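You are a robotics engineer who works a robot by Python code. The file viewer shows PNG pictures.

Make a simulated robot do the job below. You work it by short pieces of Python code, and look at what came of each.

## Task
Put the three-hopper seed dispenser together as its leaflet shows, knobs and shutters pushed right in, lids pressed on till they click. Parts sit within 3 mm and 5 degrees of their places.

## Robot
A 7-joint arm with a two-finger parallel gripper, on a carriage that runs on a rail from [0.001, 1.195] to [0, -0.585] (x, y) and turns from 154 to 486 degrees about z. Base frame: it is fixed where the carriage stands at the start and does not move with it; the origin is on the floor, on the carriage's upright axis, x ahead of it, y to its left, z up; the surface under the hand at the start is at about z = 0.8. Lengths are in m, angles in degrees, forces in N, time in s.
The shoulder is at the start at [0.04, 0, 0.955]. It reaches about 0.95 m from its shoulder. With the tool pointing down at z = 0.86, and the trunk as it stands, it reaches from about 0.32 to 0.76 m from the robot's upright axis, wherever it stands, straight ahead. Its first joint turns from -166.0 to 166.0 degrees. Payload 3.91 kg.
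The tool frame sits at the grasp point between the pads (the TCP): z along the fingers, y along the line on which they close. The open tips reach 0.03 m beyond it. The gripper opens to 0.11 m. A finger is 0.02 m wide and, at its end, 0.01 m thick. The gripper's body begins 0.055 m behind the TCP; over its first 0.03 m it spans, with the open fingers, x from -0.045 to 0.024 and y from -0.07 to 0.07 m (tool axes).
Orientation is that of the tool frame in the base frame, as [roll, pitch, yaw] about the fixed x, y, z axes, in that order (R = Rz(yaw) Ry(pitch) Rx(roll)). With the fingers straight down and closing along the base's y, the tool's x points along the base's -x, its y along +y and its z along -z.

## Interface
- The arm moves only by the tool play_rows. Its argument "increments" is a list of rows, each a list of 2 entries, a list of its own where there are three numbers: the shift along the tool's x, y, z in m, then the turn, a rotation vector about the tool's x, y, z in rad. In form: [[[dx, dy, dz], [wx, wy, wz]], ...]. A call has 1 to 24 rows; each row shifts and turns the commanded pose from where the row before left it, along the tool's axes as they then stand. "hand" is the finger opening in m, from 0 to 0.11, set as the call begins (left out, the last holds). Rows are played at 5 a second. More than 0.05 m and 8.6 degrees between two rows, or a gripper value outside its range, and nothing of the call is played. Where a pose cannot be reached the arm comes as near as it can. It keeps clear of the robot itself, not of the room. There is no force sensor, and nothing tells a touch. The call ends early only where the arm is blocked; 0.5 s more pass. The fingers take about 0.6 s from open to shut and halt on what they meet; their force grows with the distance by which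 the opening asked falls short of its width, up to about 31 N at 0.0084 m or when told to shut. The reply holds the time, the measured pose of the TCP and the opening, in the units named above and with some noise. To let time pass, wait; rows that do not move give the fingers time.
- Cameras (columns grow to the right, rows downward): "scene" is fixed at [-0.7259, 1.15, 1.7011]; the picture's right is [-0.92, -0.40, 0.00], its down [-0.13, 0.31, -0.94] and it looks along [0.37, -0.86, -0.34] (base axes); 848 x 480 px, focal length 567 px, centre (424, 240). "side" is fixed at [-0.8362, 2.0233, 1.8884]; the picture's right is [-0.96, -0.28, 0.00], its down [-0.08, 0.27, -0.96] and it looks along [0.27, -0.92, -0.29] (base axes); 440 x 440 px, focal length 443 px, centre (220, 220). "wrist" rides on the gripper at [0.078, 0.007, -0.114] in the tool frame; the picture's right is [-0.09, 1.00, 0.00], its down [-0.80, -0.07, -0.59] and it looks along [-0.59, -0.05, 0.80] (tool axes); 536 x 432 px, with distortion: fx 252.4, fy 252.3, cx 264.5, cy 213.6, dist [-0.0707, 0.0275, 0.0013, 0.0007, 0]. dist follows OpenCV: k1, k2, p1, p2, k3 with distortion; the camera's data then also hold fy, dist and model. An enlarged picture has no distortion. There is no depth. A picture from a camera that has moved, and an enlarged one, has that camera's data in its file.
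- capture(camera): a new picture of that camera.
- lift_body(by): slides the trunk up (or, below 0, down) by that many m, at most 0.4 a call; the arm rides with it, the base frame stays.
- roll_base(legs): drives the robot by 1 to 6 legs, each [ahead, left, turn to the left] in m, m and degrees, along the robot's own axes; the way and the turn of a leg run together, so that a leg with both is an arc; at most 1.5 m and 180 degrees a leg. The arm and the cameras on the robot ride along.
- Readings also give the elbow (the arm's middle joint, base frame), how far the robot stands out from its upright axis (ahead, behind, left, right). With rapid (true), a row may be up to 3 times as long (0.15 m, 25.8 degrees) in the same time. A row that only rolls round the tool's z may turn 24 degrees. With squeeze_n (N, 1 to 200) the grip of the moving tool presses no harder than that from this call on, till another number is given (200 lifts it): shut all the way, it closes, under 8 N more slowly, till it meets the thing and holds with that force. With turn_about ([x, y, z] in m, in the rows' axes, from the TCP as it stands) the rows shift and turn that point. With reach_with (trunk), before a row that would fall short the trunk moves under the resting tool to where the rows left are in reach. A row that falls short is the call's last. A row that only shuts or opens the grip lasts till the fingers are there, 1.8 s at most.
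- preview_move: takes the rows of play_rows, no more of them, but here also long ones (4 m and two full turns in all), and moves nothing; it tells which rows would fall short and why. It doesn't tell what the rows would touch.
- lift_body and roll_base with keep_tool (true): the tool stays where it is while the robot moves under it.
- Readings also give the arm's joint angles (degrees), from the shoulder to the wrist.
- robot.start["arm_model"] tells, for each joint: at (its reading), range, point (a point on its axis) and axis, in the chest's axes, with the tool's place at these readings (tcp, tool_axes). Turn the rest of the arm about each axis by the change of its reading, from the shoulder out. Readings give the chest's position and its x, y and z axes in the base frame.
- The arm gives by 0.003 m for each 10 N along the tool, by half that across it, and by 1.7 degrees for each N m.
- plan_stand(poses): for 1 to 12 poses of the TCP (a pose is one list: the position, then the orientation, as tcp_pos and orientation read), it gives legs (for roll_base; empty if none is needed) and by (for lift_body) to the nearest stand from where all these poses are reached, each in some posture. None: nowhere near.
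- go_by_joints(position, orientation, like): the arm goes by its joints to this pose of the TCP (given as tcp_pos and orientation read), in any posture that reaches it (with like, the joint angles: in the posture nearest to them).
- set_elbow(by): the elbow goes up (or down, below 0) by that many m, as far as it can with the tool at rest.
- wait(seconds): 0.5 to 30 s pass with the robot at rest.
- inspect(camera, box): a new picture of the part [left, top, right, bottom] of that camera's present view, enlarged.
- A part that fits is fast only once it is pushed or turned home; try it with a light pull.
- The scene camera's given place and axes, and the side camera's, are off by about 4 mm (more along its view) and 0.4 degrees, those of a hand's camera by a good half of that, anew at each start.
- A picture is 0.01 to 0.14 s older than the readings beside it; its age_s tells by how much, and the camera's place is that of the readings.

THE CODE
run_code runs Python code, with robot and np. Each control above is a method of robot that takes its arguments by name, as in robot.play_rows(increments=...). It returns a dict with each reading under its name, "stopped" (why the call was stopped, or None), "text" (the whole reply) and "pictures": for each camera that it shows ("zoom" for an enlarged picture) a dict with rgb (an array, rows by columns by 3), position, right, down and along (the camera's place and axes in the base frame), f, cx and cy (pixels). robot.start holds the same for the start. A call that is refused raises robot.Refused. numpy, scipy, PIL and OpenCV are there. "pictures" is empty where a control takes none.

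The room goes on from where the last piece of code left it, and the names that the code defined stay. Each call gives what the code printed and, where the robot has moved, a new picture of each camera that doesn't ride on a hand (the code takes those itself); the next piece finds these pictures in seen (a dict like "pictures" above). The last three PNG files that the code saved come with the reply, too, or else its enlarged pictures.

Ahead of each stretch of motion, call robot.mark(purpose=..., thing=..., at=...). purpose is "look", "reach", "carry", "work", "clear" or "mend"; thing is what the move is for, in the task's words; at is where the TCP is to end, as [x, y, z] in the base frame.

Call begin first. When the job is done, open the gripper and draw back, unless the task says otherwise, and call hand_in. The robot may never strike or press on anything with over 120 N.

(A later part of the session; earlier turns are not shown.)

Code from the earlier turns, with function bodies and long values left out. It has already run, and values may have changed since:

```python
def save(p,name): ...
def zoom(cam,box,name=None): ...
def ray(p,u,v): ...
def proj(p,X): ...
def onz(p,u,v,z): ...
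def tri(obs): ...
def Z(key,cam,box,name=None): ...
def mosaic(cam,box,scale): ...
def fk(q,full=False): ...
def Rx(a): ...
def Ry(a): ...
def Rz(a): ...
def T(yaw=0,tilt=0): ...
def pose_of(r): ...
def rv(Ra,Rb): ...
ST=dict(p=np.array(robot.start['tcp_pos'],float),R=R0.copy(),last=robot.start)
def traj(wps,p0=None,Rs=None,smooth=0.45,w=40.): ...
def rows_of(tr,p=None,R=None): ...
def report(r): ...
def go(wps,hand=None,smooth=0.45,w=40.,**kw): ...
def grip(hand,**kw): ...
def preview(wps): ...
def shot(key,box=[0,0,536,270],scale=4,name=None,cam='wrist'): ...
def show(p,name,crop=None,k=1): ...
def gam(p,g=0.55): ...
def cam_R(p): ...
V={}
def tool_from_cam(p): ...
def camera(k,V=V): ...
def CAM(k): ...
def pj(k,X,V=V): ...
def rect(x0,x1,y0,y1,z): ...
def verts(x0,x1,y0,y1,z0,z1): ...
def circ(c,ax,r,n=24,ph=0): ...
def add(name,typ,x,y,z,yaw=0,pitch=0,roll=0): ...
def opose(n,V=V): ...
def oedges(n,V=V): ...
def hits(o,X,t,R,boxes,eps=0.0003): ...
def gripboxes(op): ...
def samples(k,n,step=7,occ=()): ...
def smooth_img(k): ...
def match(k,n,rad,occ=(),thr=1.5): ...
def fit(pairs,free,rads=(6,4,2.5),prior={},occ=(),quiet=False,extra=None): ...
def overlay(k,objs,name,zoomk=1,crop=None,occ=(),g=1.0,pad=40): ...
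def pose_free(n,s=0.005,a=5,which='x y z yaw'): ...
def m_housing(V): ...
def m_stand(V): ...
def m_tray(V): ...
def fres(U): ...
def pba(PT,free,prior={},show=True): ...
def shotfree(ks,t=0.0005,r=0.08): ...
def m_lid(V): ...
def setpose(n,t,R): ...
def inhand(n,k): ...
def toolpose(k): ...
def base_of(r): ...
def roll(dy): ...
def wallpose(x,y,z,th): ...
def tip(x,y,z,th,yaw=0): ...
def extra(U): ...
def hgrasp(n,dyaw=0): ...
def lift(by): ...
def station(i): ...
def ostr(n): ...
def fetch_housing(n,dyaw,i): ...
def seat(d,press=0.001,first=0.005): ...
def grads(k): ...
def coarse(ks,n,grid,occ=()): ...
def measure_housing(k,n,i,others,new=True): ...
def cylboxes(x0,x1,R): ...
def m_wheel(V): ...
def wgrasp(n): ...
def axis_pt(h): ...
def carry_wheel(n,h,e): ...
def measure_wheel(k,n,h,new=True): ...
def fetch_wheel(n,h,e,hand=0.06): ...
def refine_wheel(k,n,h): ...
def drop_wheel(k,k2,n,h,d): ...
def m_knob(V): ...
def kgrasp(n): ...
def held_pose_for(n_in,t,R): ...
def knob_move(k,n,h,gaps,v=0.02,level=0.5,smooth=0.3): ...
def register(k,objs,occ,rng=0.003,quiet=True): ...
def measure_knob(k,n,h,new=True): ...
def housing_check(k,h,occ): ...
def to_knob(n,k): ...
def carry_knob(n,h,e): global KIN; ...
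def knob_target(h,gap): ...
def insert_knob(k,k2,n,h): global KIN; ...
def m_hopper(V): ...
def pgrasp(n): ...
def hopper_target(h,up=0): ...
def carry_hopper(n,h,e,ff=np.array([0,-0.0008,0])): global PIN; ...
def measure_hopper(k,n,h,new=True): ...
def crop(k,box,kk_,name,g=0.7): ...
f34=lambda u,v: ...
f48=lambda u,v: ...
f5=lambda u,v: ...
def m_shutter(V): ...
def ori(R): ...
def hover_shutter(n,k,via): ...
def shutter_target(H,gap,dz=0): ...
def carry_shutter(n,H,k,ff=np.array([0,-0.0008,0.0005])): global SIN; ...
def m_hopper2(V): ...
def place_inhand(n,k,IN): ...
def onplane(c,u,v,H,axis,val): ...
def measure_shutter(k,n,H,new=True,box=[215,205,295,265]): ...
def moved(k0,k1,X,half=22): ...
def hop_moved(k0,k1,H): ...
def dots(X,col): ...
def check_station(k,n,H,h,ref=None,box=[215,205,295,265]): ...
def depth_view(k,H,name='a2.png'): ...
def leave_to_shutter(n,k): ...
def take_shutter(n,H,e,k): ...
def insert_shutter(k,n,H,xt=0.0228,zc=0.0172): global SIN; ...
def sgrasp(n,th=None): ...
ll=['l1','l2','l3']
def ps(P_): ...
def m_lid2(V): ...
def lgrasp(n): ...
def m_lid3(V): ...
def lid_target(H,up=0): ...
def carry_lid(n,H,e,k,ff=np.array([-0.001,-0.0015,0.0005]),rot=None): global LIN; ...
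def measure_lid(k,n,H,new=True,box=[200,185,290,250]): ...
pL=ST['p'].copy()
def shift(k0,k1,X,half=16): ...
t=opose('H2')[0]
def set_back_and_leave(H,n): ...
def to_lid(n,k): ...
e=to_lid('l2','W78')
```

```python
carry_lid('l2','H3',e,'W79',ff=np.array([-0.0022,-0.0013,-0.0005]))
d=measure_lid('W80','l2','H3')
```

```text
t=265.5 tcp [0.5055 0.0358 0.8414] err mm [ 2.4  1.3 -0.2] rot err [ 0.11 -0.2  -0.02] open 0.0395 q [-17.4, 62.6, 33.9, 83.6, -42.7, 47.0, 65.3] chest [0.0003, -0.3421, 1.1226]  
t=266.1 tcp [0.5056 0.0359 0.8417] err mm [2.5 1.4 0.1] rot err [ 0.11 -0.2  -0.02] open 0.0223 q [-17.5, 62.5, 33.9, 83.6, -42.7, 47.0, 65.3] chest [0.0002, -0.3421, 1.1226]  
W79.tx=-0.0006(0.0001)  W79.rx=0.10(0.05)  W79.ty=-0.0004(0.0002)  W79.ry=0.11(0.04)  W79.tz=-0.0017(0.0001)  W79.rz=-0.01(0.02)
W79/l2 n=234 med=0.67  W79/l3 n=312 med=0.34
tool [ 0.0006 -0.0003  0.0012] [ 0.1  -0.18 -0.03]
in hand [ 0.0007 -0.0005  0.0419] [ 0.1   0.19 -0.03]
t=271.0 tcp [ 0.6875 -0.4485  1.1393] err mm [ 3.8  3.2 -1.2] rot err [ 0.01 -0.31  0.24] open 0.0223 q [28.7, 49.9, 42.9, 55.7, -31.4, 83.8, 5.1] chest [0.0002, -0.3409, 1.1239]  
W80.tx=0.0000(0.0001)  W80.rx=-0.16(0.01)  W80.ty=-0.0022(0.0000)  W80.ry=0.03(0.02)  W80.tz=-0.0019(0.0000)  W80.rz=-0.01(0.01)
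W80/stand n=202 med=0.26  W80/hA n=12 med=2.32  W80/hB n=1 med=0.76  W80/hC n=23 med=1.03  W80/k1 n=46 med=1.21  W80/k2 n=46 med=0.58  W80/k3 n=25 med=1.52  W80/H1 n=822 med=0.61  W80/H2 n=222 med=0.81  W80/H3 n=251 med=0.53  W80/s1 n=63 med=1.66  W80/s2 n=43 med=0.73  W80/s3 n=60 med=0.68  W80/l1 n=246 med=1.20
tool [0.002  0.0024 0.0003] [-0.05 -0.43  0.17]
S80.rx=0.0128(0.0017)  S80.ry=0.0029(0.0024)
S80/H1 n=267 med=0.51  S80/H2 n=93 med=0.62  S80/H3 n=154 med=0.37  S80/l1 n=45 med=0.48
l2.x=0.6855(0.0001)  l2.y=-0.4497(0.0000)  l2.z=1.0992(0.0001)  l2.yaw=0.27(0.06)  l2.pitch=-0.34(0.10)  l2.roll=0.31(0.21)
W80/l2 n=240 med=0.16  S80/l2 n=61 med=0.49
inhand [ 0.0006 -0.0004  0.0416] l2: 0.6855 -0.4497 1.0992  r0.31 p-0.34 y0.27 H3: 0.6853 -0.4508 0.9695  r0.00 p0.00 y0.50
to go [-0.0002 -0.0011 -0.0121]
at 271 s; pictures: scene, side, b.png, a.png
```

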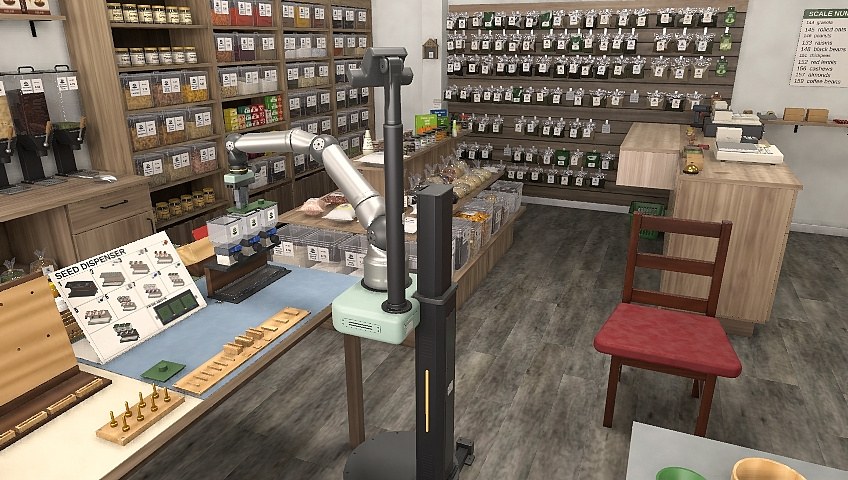

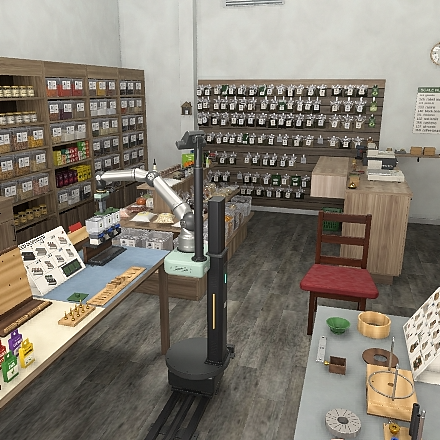

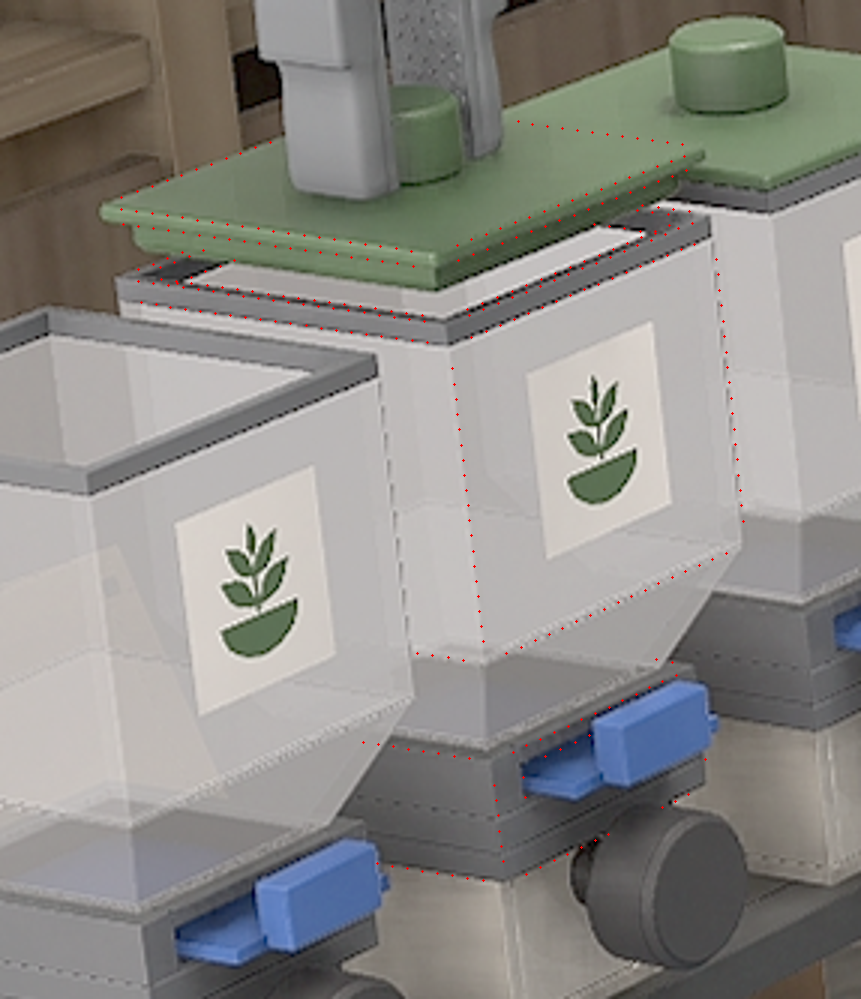

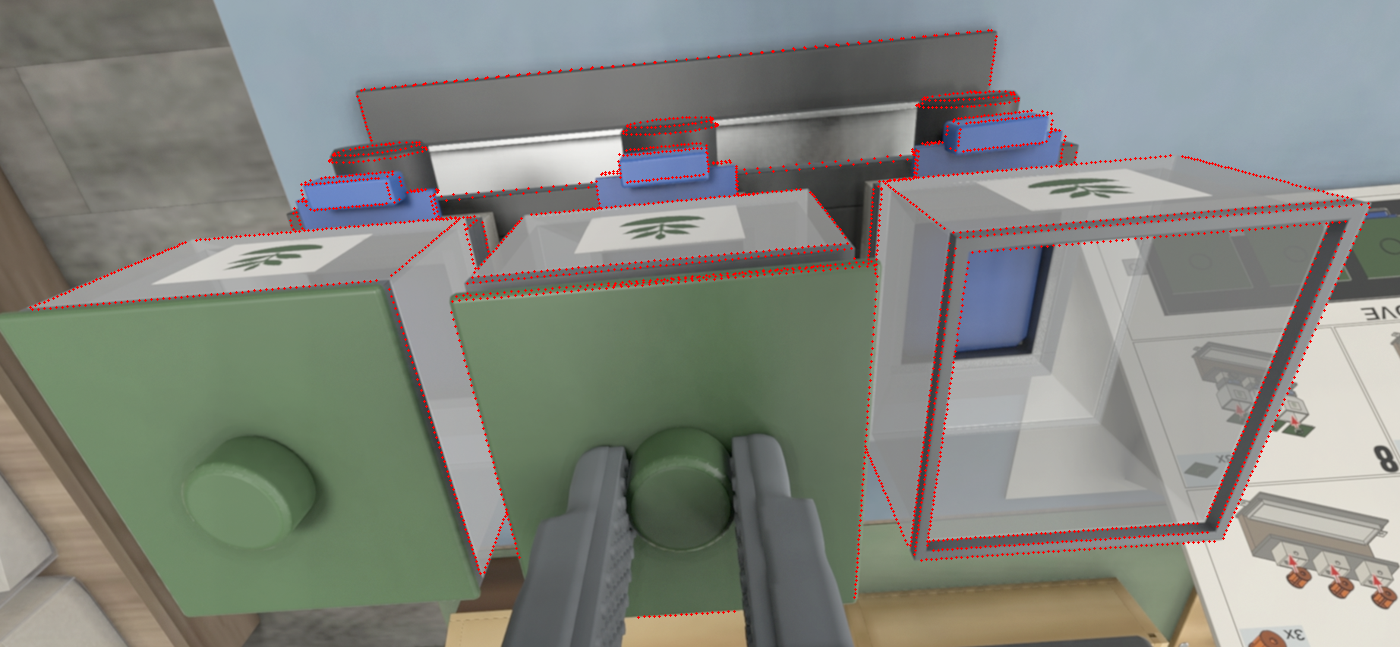

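```python
LIN=inhand('l2','W80')
print(seat(d+[0.0003,0,0],press=0.0005,first=0.005))
d2=measure_lid('W81','l2','H3')
```

```text
t=271.9 tcp [ 0.6865 -0.4513  1.128 ] err mm [2.7 1.5 0.1] rot err [ 0.01 -0.31  0.24] open 0.0223 q [29.1, 50.2, 42.6, 57.0, -31.5, 82.3, 5.3] chest [0.0001, -0.3408, 1.1239]  
[0.0027 0.0015 0.0001]
W81.tx=-0.0001(0.0001)  W81.rx=-0.03(0.01)  W81.ty=-0.0011(0.0000)  W81.ry=-0.02(0.02)  W81.tz=-0.0018(0.0000)  W81.rz=-0.07(0.01)
W81/stand n=204 med=0.29  W81/hA n=7 med=1.32  W81/hB n=1 med=0.39  W81/hC n=23 med=1.40  W81/k1 n=45 med=1.05  W81/k2 n=47 med=0.57  W81/k3 n=25 med=1.39  W81/H1 n=882 med=0.54  W81/H2 n=222 med=0.76  W81/H3 n=198 med=1.30  W81/s1 n=67 med=1.89  W81/s2 n=43 med=0.65  W81/s3 n=58 med=0.36  W81/l1 n=261 med=1.02
tool [0.0019 0.0022 0.0016] [-0.03 -0.35  0.21]
S81.rx=0.0121(0.0016)  S81.ry=0.0021(0.0024)
S81/H1 n=267 med=0.50  S81/H2 n=98 med=0.66  S81/H3 n=127 med=0.31  S81/l1 n=58 med=0.45
l2.x=0.6855(0.0001)  l2.y=-0.4509(0.0000)  l2.z=1.0879(0.0001)  l2.yaw=0.30(0.06)  l2.pitch=-0.31(0.11)  l2.roll=0.40(0.19)
W81/l2 n=237 med=0.17  S81/l2 n=66 med=0.47
inhand [ 0.0006 -0.0004  0.0416] l2: 0.6855 -0.4509 1.0879  r0.40 p-0.31 y0.30 H3: 0.6853 -0.4508 0.9695  r0.00 p0.00 y0.50
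to go [-0.0001  0.0001 -0.0008]
at 272 s; pictures: scene, side, b.png, a.png
```

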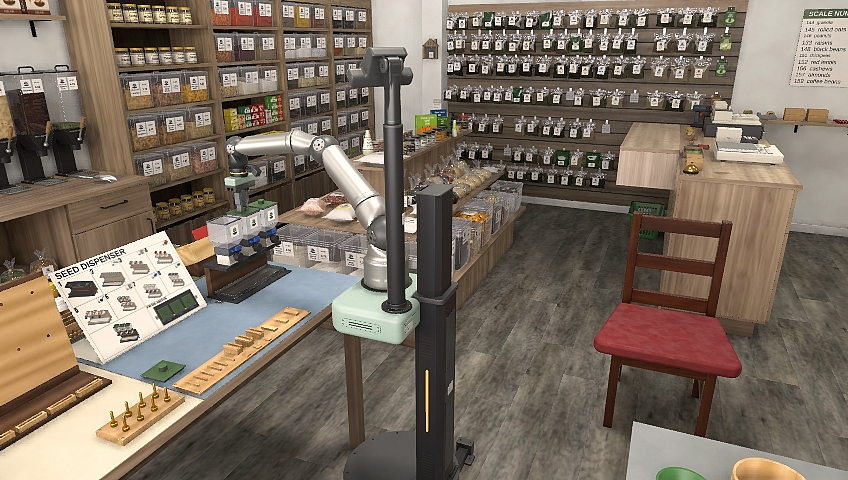

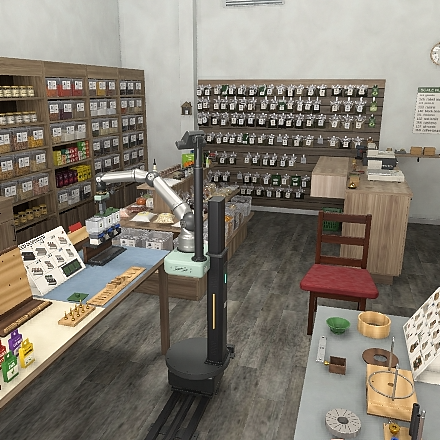

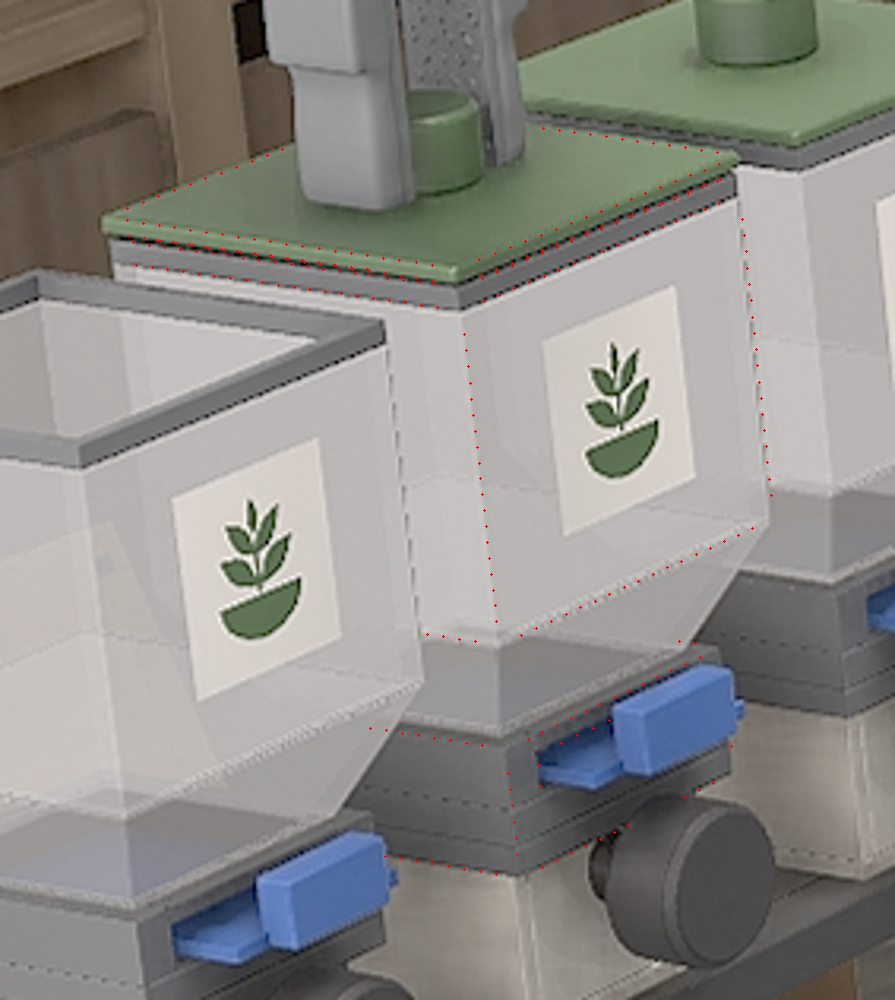

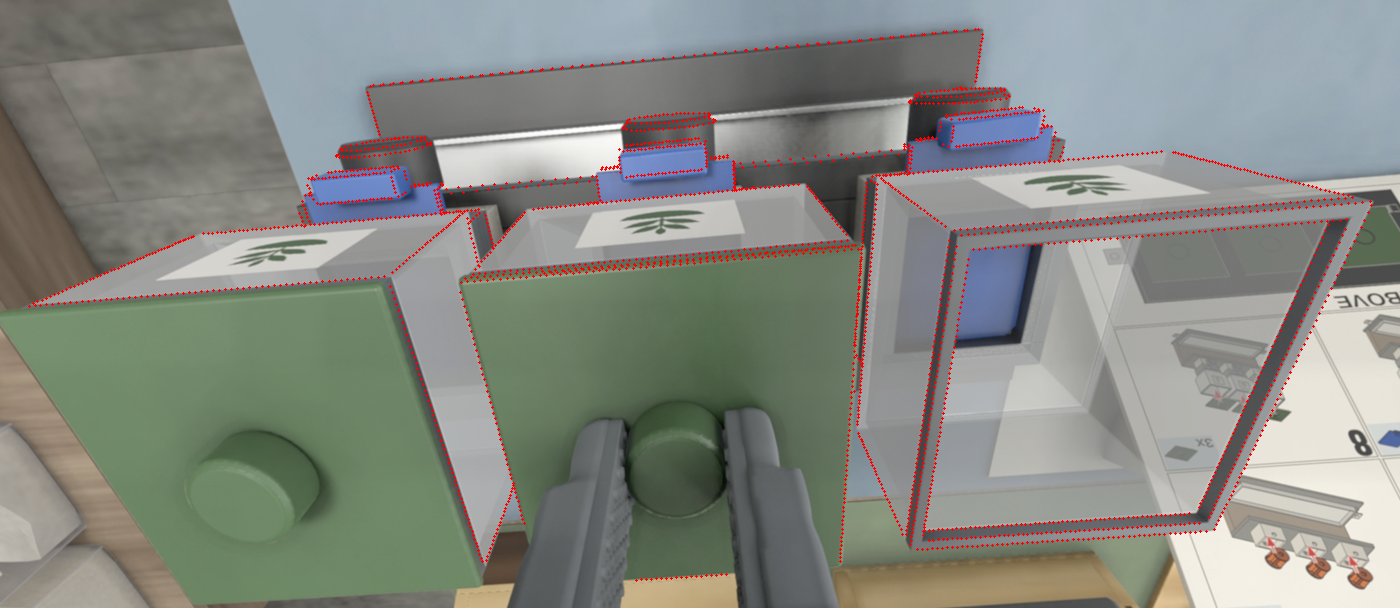

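```python
def press_and_pull(k,n,H,dz):
    global pL
    pL=ST['p']+[0,0,dz];t=opose(H)[0]
    robot.mark(purpose='work',thing='lid',at=(pL-[0,0,0.008]).tolist())
    go([(pL+[0,0,-0.008],None,0.015)],smooth=0.2)
    dd=measure_lid(k,n,H);assert abs(dd[2])<0.0008
    robot.mark(purpose='work',thing='lid',at=(pL+[0,0,0.005]).tolist())
    go([(pL+[0,0,0.001],None,0.02),(pL+[0,0,0.0052],None,0.008)],smooth=0.2)
    s='S'+k[1:];shot(s+'p',[200,185,290,250],6,cam='scene')
    print('label, lid edge, collar, knob',shift(s,s+'p',[t+[-0.042,0,0.085],t+[-0.042,0.042,0.124],t+[-0.033,0.033,0.012],t+[-0.056,0,-0.012]]))
    crop(s+'p',(30,60,550,480),2.3,'c.png',g=0.6)
press_and_pull('W82','l2','H3',-0.0012)
```

```text
t=273.1 tcp [ 0.6854 -0.4508  1.127 ] err mm [1.6 2.  8.3] rot err [ 0.01 -0.41  0.24] open 0.0223 q [29.1, 50.1, 42.4, 57.2, -31.5, 82.0, 5.3] chest [0.0002, -0.3418, 1.1231]  
W82.tx=0.0003(0.0001)  W82.rx=-0.02(0.01)  W82.ty=-0.0002(0.0000)  W82.ry=0.05(0.02)  W82.tz=-0.0001(0.0000)  W82.rz=-0.01(0.01)
W82/stand n=207 med=0.25  W82/hA n=11 med=1.72  W82/hB n=1 med=0.21  W82/hC n=23 med=1.47  W82/k1 n=46 med=1.03  W82/k2 n=43 med=0.62  W82/k3 n=25 med=1.66  W82/H1 n=885 med=0.52  W82/H2 n=198 med=0.63  W82/H3 n=138 med=1.83  W82/s1 n=68 med=1.91  W82/s2 n=29 med=0.83  W82/s3 n=58 med=0.39  W82/l1 n=249 med=0.94
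tool [0.0016 0.002  0.0101] [-0.04 -0.49  0.19]
S82.rx=0.0133(0.0017)  S82.ry=0.0002(0.0025)
S82/H1 n=267 med=0.46  S82/H2 n=98 med=0.68  S82/H3 n=110 med=0.53  S82/l1 n=57 med=0.47
l2.x=0.6852(0.0000)  l2.y=-0.4511(0.0000)  l2.z=1.0871(0.0001)  l2.yaw=0.26(0.06)  l2.pitch=-0.39(0.10)  l2.roll=0.15(0.19)
W82/l2 n=237 med=0.14  S82/l2 n=66 med=0.44
inhand [ 0.0006 -0.0004  0.0417] l2: 0.6852 -0.4511 1.0871  r0.15 p-0.39 y0.26 H3: 0.6853 -0.4508 0.9695  r0.00 p0.00 y0.50
to go [ 0.0001  0.0003 -0.    ]
t=274.7 tcp [ 0.6857 -0.4515  1.1304] err mm [ 1.9  1.3 -1.5] rot err [ 0.11 -0.31  0.24] open 0.0223 q [29.0, 50.0, 42.3, 56.8, -31.2, 82.5, 5.1] chest [-0.0001, -0.3414, 1.1257]  
label, lid edge, collar, knob [(-0.28, -2.36, 0.992), (0.05, -2.55, 0.984), (-0.12, -2.26, 0.983), (-0.07, -0.1, 0.988)]
at 275 s; pictures: scene, side, b.png, a.png, c.png
```

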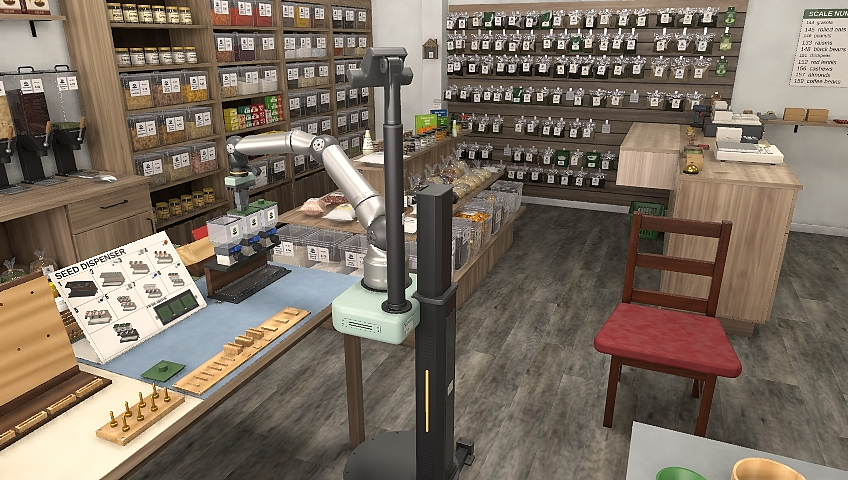

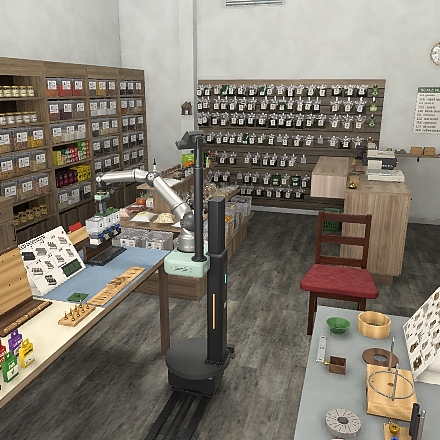

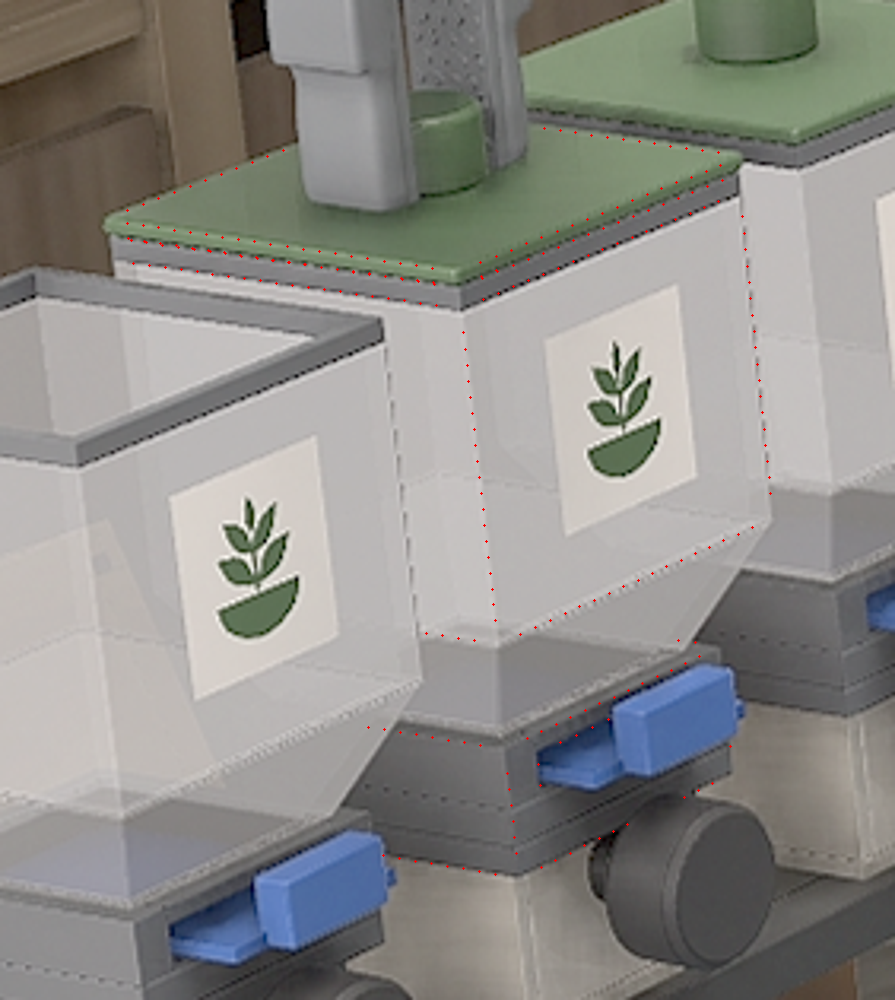

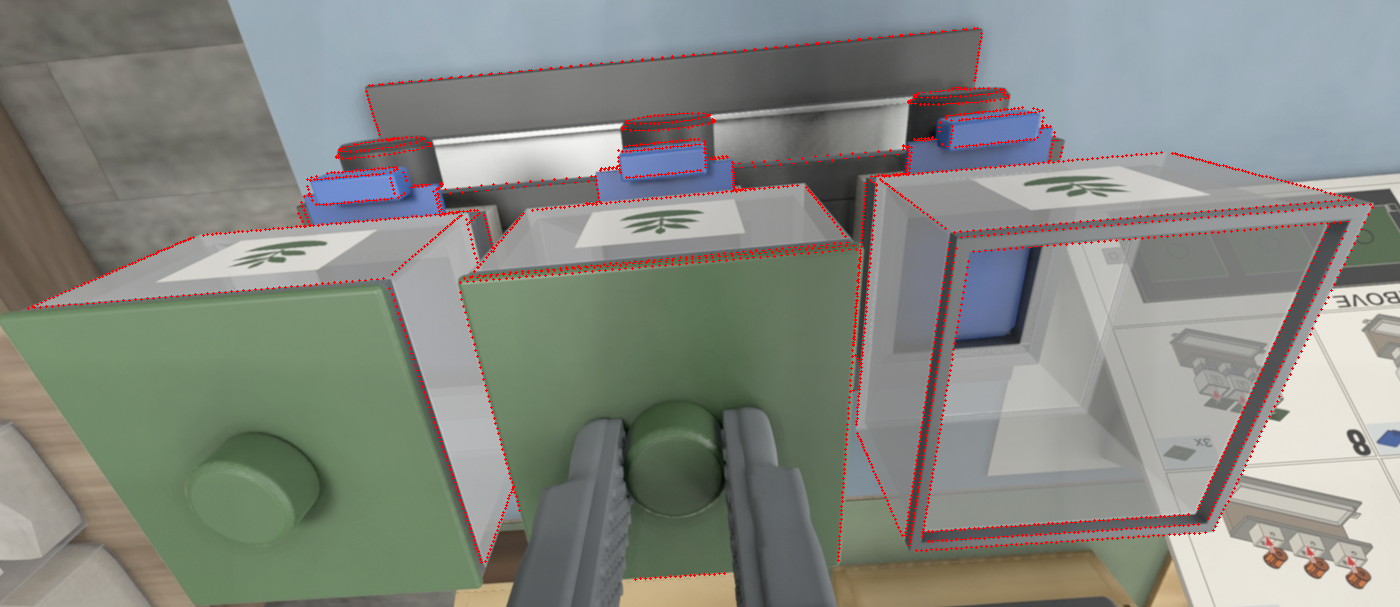

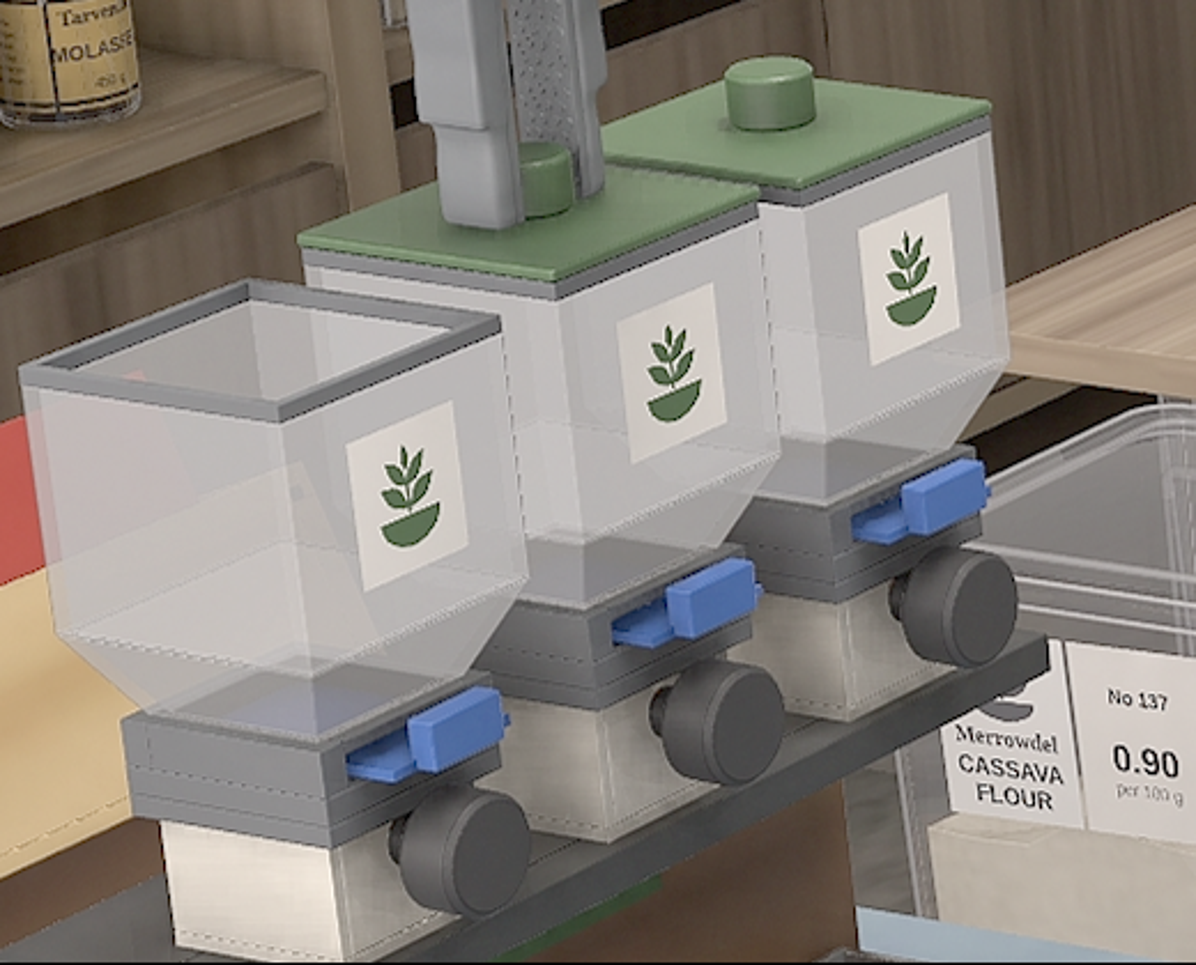

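```python
set_back_and_leave('H3','l2')
e=to_lid('l3','W83')
```

```text
t=275.6 tcp [ 0.6862 -0.4506  1.127 ] err mm [2.4 2.2 1.5] rot err [ 0.   -0.21  0.24] open 0.0223 q [28.9, 50.1, 42.2, 57.0, -31.2, 82.2, 5.1] chest [-0.0003, -0.3413, 1.1258]  
t=276.2 tcp [ 0.686  -0.4502  1.1267] err mm [2.2 2.6 1.2] rot err [-0.09 -0.32  0.24] open 0.0394 q [28.9, 50.1, 42.1, 57.1, -31.3, 82.1, 5.2] chest [-0.0004, -0.3413, 1.1257]  
t=281.0 tcp [0.5048 0.153  0.8746] err mm [-0.6  1.5 -2.5] rot err [-0.18 -0.31  0.34] open 0.0397 q [-29.8, 69.9, 36.7, 59.9, -40.2, 61.3, 61.9] chest [-0.0002, -0.3414, 1.1262]  
W83.tx=-0.0000(0.0003)  W83.rx=-0.02(0.08)  W83.ty=-0.0010(0.0003)  W83.ry=0.00(0.09)  W83.tz=-0.0010(0.0001)  W83.rz=0.01(0.07)
W83/l3 n=220 med=0.32
tool [-0.002   0.0007 -0.0011] [-0.18 -0.38  0.33]
at 281 s; pictures: scene, side, c.png
```

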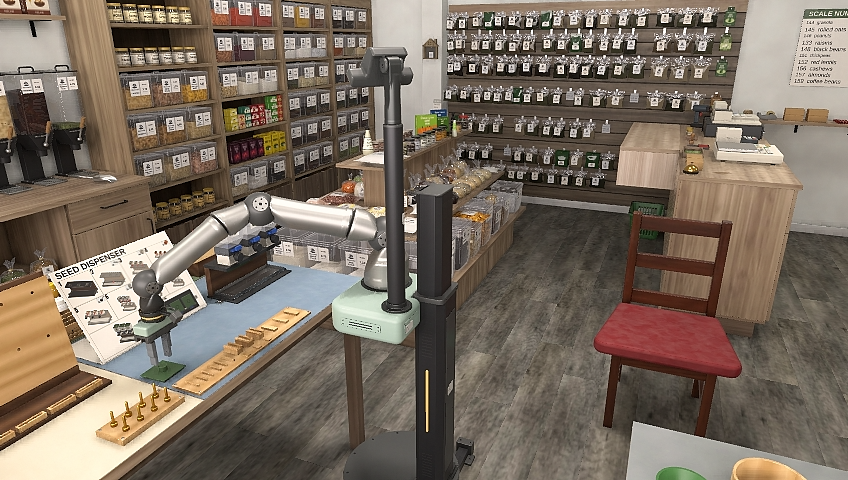

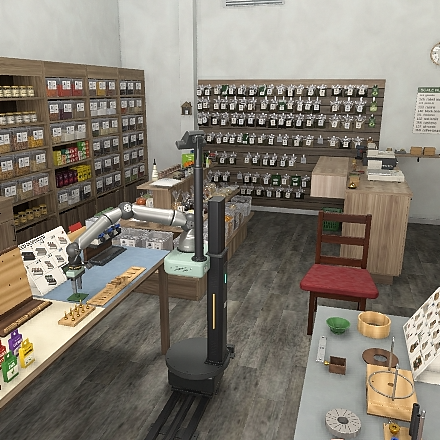

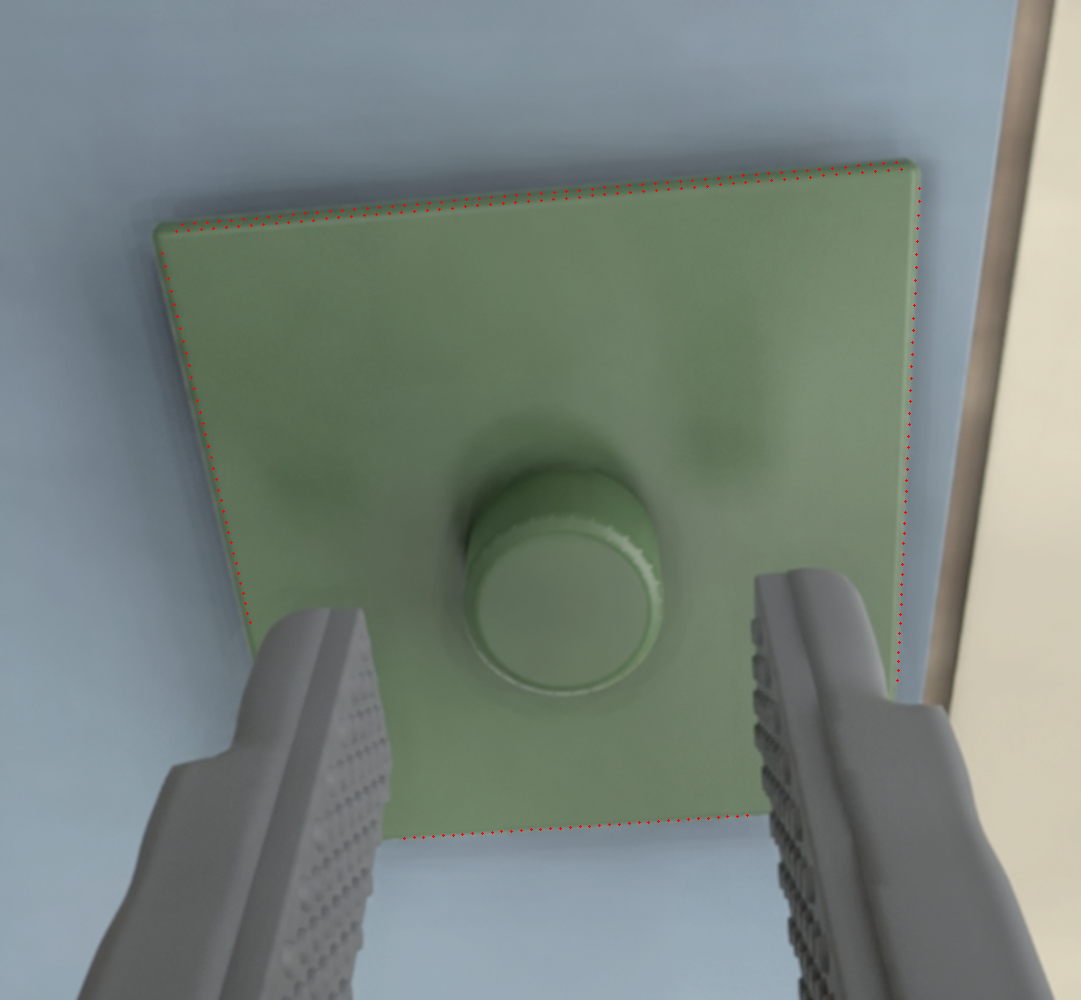

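```python
carry_lid('l3','H1',e*[0.5,1,0.6],'W84',ff=np.array([-0.0015,-0.0018,-0.0005]))
d=measure_lid('W85','l3','H1')
```

```text
t=282.4 tcp [0.5083 0.1531 0.8406] err mm [ 0.9  1.8 -2.2] rot err [-0.08 -0.31  0.34] open 0.0397 q [-30.5, 73.3, 35.4, 58.0, -40.6, 59.4, 61.4] chest [-0.0002, -0.3413, 1.1262]  
t=283.0 tcp [0.5085 0.1529 0.8407] err mm [ 1.1  1.6 -2.1] rot err [-0.08 -0.31  0.34] open 0.0225 q [-30.5, 73.3, 35.4, 58.0, -40.6, 59.4, 61.4] chest [-0.0002, -0.3414, 1.1261]  
W84.tx=-0.0001(0.0003)  W84.rx=0.04(0.08)  W84.ty=-0.0008(0.0002)  W84.ry=0.02(0.08)  W84.tz=-0.0027(0.0001)  W84.rz=-0.02(0.06)
W84/l3 n=240 med=0.33
tool [-0.0007  0.0011  0.0003] [-0.08 -0.3   0.32]
in hand [ 0.0006 -0.0003  0.0419] [-0.1   0.29  0.32]
t=287.8 tcp [ 0.6856 -0.3449  1.1401] err mm [ 2.2  2.2 -0.4] rot err [-0.   -0.21 -0.09] open 0.0225 q [21.0, 48.2, 43.6, 59.3, -31.4, 82.5, 15.4] chest [-0.0, -0.3408, 1.126]  
W85.tx=0.0010(0.0001)  W85.rx=-0.02(0.01)  W85.ty=-0.0016(0.0000)  W85.ry=0.05(0.02)  W85.tz=0.0005(0.0001)  W85.rz=-0.08(0.01)
W85/stand n=243 med=0.32  W85/hA n=15 med=1.44  W85/hB n=16 med=1.38  W85/k1 n=34 med=0.71  W85/k2 n=50 med=0.87  W85/k3 n=24 med=1.48  W85/H1 n=259 med=0.29  W85/H2 n=89 med=0.70  W85/H3 n=221 med=1.20  W85/s1 n=58 med=2.10  W85/s2 n=39 med=0.97  W85/s3 n=55 med=0.67  W85/l1 n=122 med=0.62  W85/l2 n=326 med=1.02
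tool [0.0022 0.0021 0.    ] [-0.12 -0.26  0.06]
S85.rx=0.0097(0.0017)  S85.ry=0.0059(0.0026)
S85/H1 n=210 med=0.52  S85/H2 n=100 med=0.63  S85/H3 n=101 med=0.39  S85/l1 n=66 med=0.48  S85/l2 n=48 med=0.47
l3.x=0.6854(0.0001)  l3.y=-0.3454(0.0000)  l3.z=1.0988(0.0001)  l3.yaw=0.08(0.06)  l3.pitch=-0.18(0.12)  l3.roll=-0.64(0.22)
W85/l3 n=238 med=0.17  S85/l3 n=61 med=1.46
inhand [ 0.0006 -0.0003  0.0417] l3: 0.6854 -0.3454 1.0988  r-0.64 p-0.18 y0.08 H1: 0.6846 -0.3456 0.9695  r0.00 p0.00 y0.07
to go [-0.0008 -0.0003 -0.0117]
at 288 s; pictures: scene, side, b.png, a.png
```

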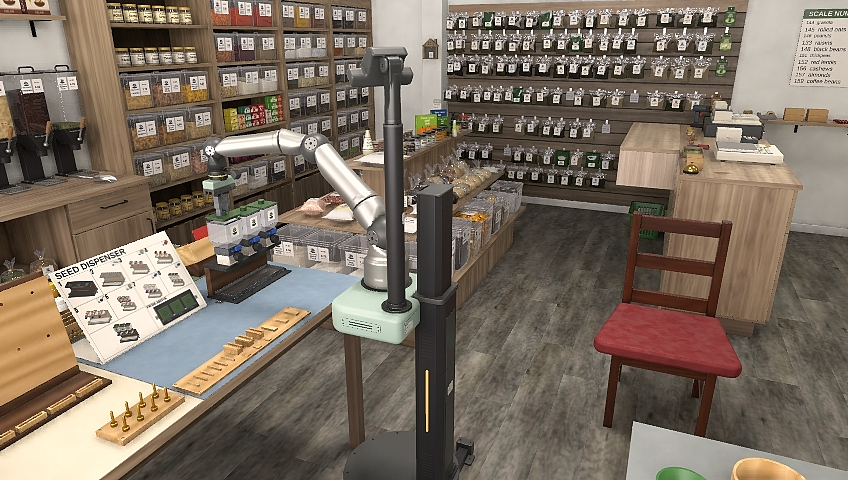

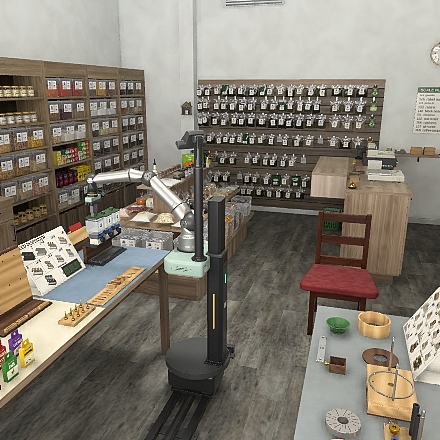

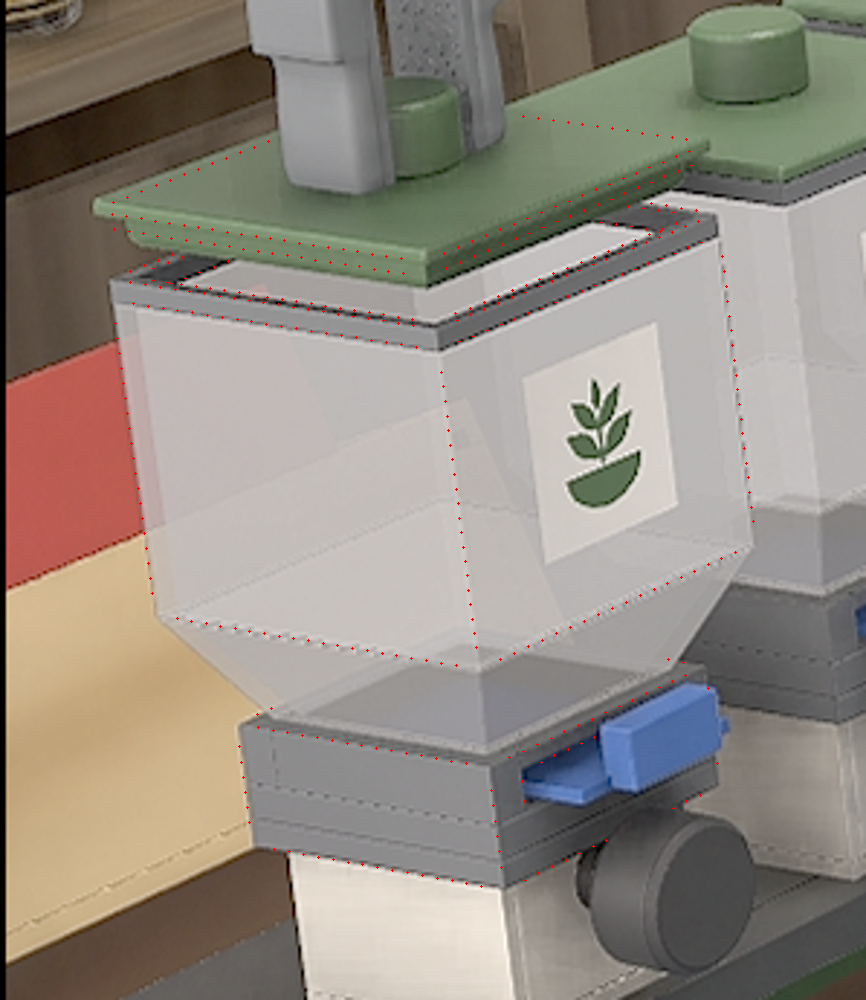

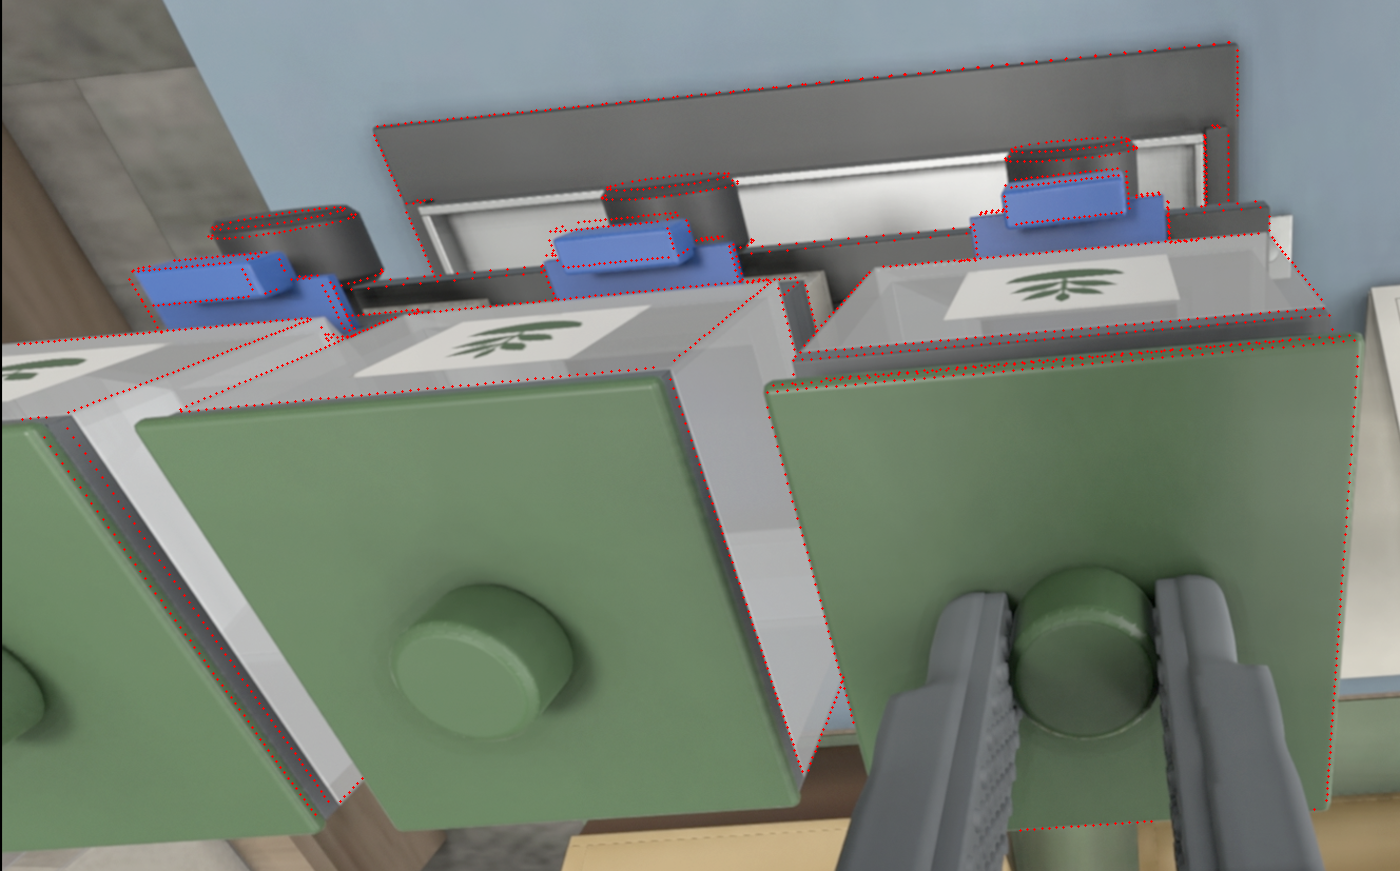

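```python
LIN=inhand('l3','W85')
print(seat(d+[0.0002,0,0],press=0.0007,first=0.005))
d2=measure_lid('W86','l3','H1')
```

```text
t=289.0 tcp [ 0.6849 -0.3456  1.1287] err mm [2.1 1.8 0.6] rot err [-0.   -0.21 -0.09] open 0.0225 q [21.3, 48.4, 43.2, 61.0, -31.5, 80.7, 15.7] chest [-0.0001, -0.3408, 1.126]  
[0.0021 0.0018 0.0006]
W86.tx=0.0003(0.0001)  W86.rx=0.08(0.01)  W86.ty=-0.0005(0.0000)  W86.ry=0.06(0.02)  W86.tz=-0.0000(0.0001)  W86.rz=0.03(0.01)
W86/stand n=246 med=0.39  W86/hA n=14 med=1.88  W86/hB n=19 med=1.26  W86/hC n=1 med=0.67  W86/k1 n=41 med=0.61  W86/k2 n=48 med=1.09  W86/k3 n=26 med=1.88  W86/H1 n=241 med=0.65  W86/H2 n=78 med=0.83  W86/H3 n=237 med=1.72  W86/s1 n=52 med=2.45  W86/s2 n=36 med=0.62  W86/s3 n=60 med=0.54  W86/l1 n=129 med=0.93  W86/l2 n=327 med=0.90
tool [ 0.0026  0.0013 -0.0003] [-0.08 -0.19  0.01]
S86.rx=0.0087(0.0017)  S86.ry=0.0034(0.0026)
S86/H1 n=170 med=0.43  S86/H2 n=99 med=0.72  S86/H3 n=115 med=0.43  S86/l1 n=66 med=0.47  S86/l2 n=65 med=0.45
l3.x=0.6851(0.0001)  l3.y=-0.3465(0.0000)  l3.z=1.0860(0.0001)  l3.yaw=0.02(0.06)  l3.pitch=-0.13(0.11)  l3.roll=-0.75(0.23)
W86/l3 n=236 med=0.18  S86/l3 n=63 med=1.39
inhand [ 0.0006 -0.0003  0.0418] l3: 0.6851 -0.3465 1.0860  r-0.75 p-0.13 y0.02 H1: 0.6846 -0.3456 0.9695  r0.00 p0.00 y0.07
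to go [-0.0005  0.0008  0.001 ]
at 289 s; pictures: scene, side, b.png, a.png
```

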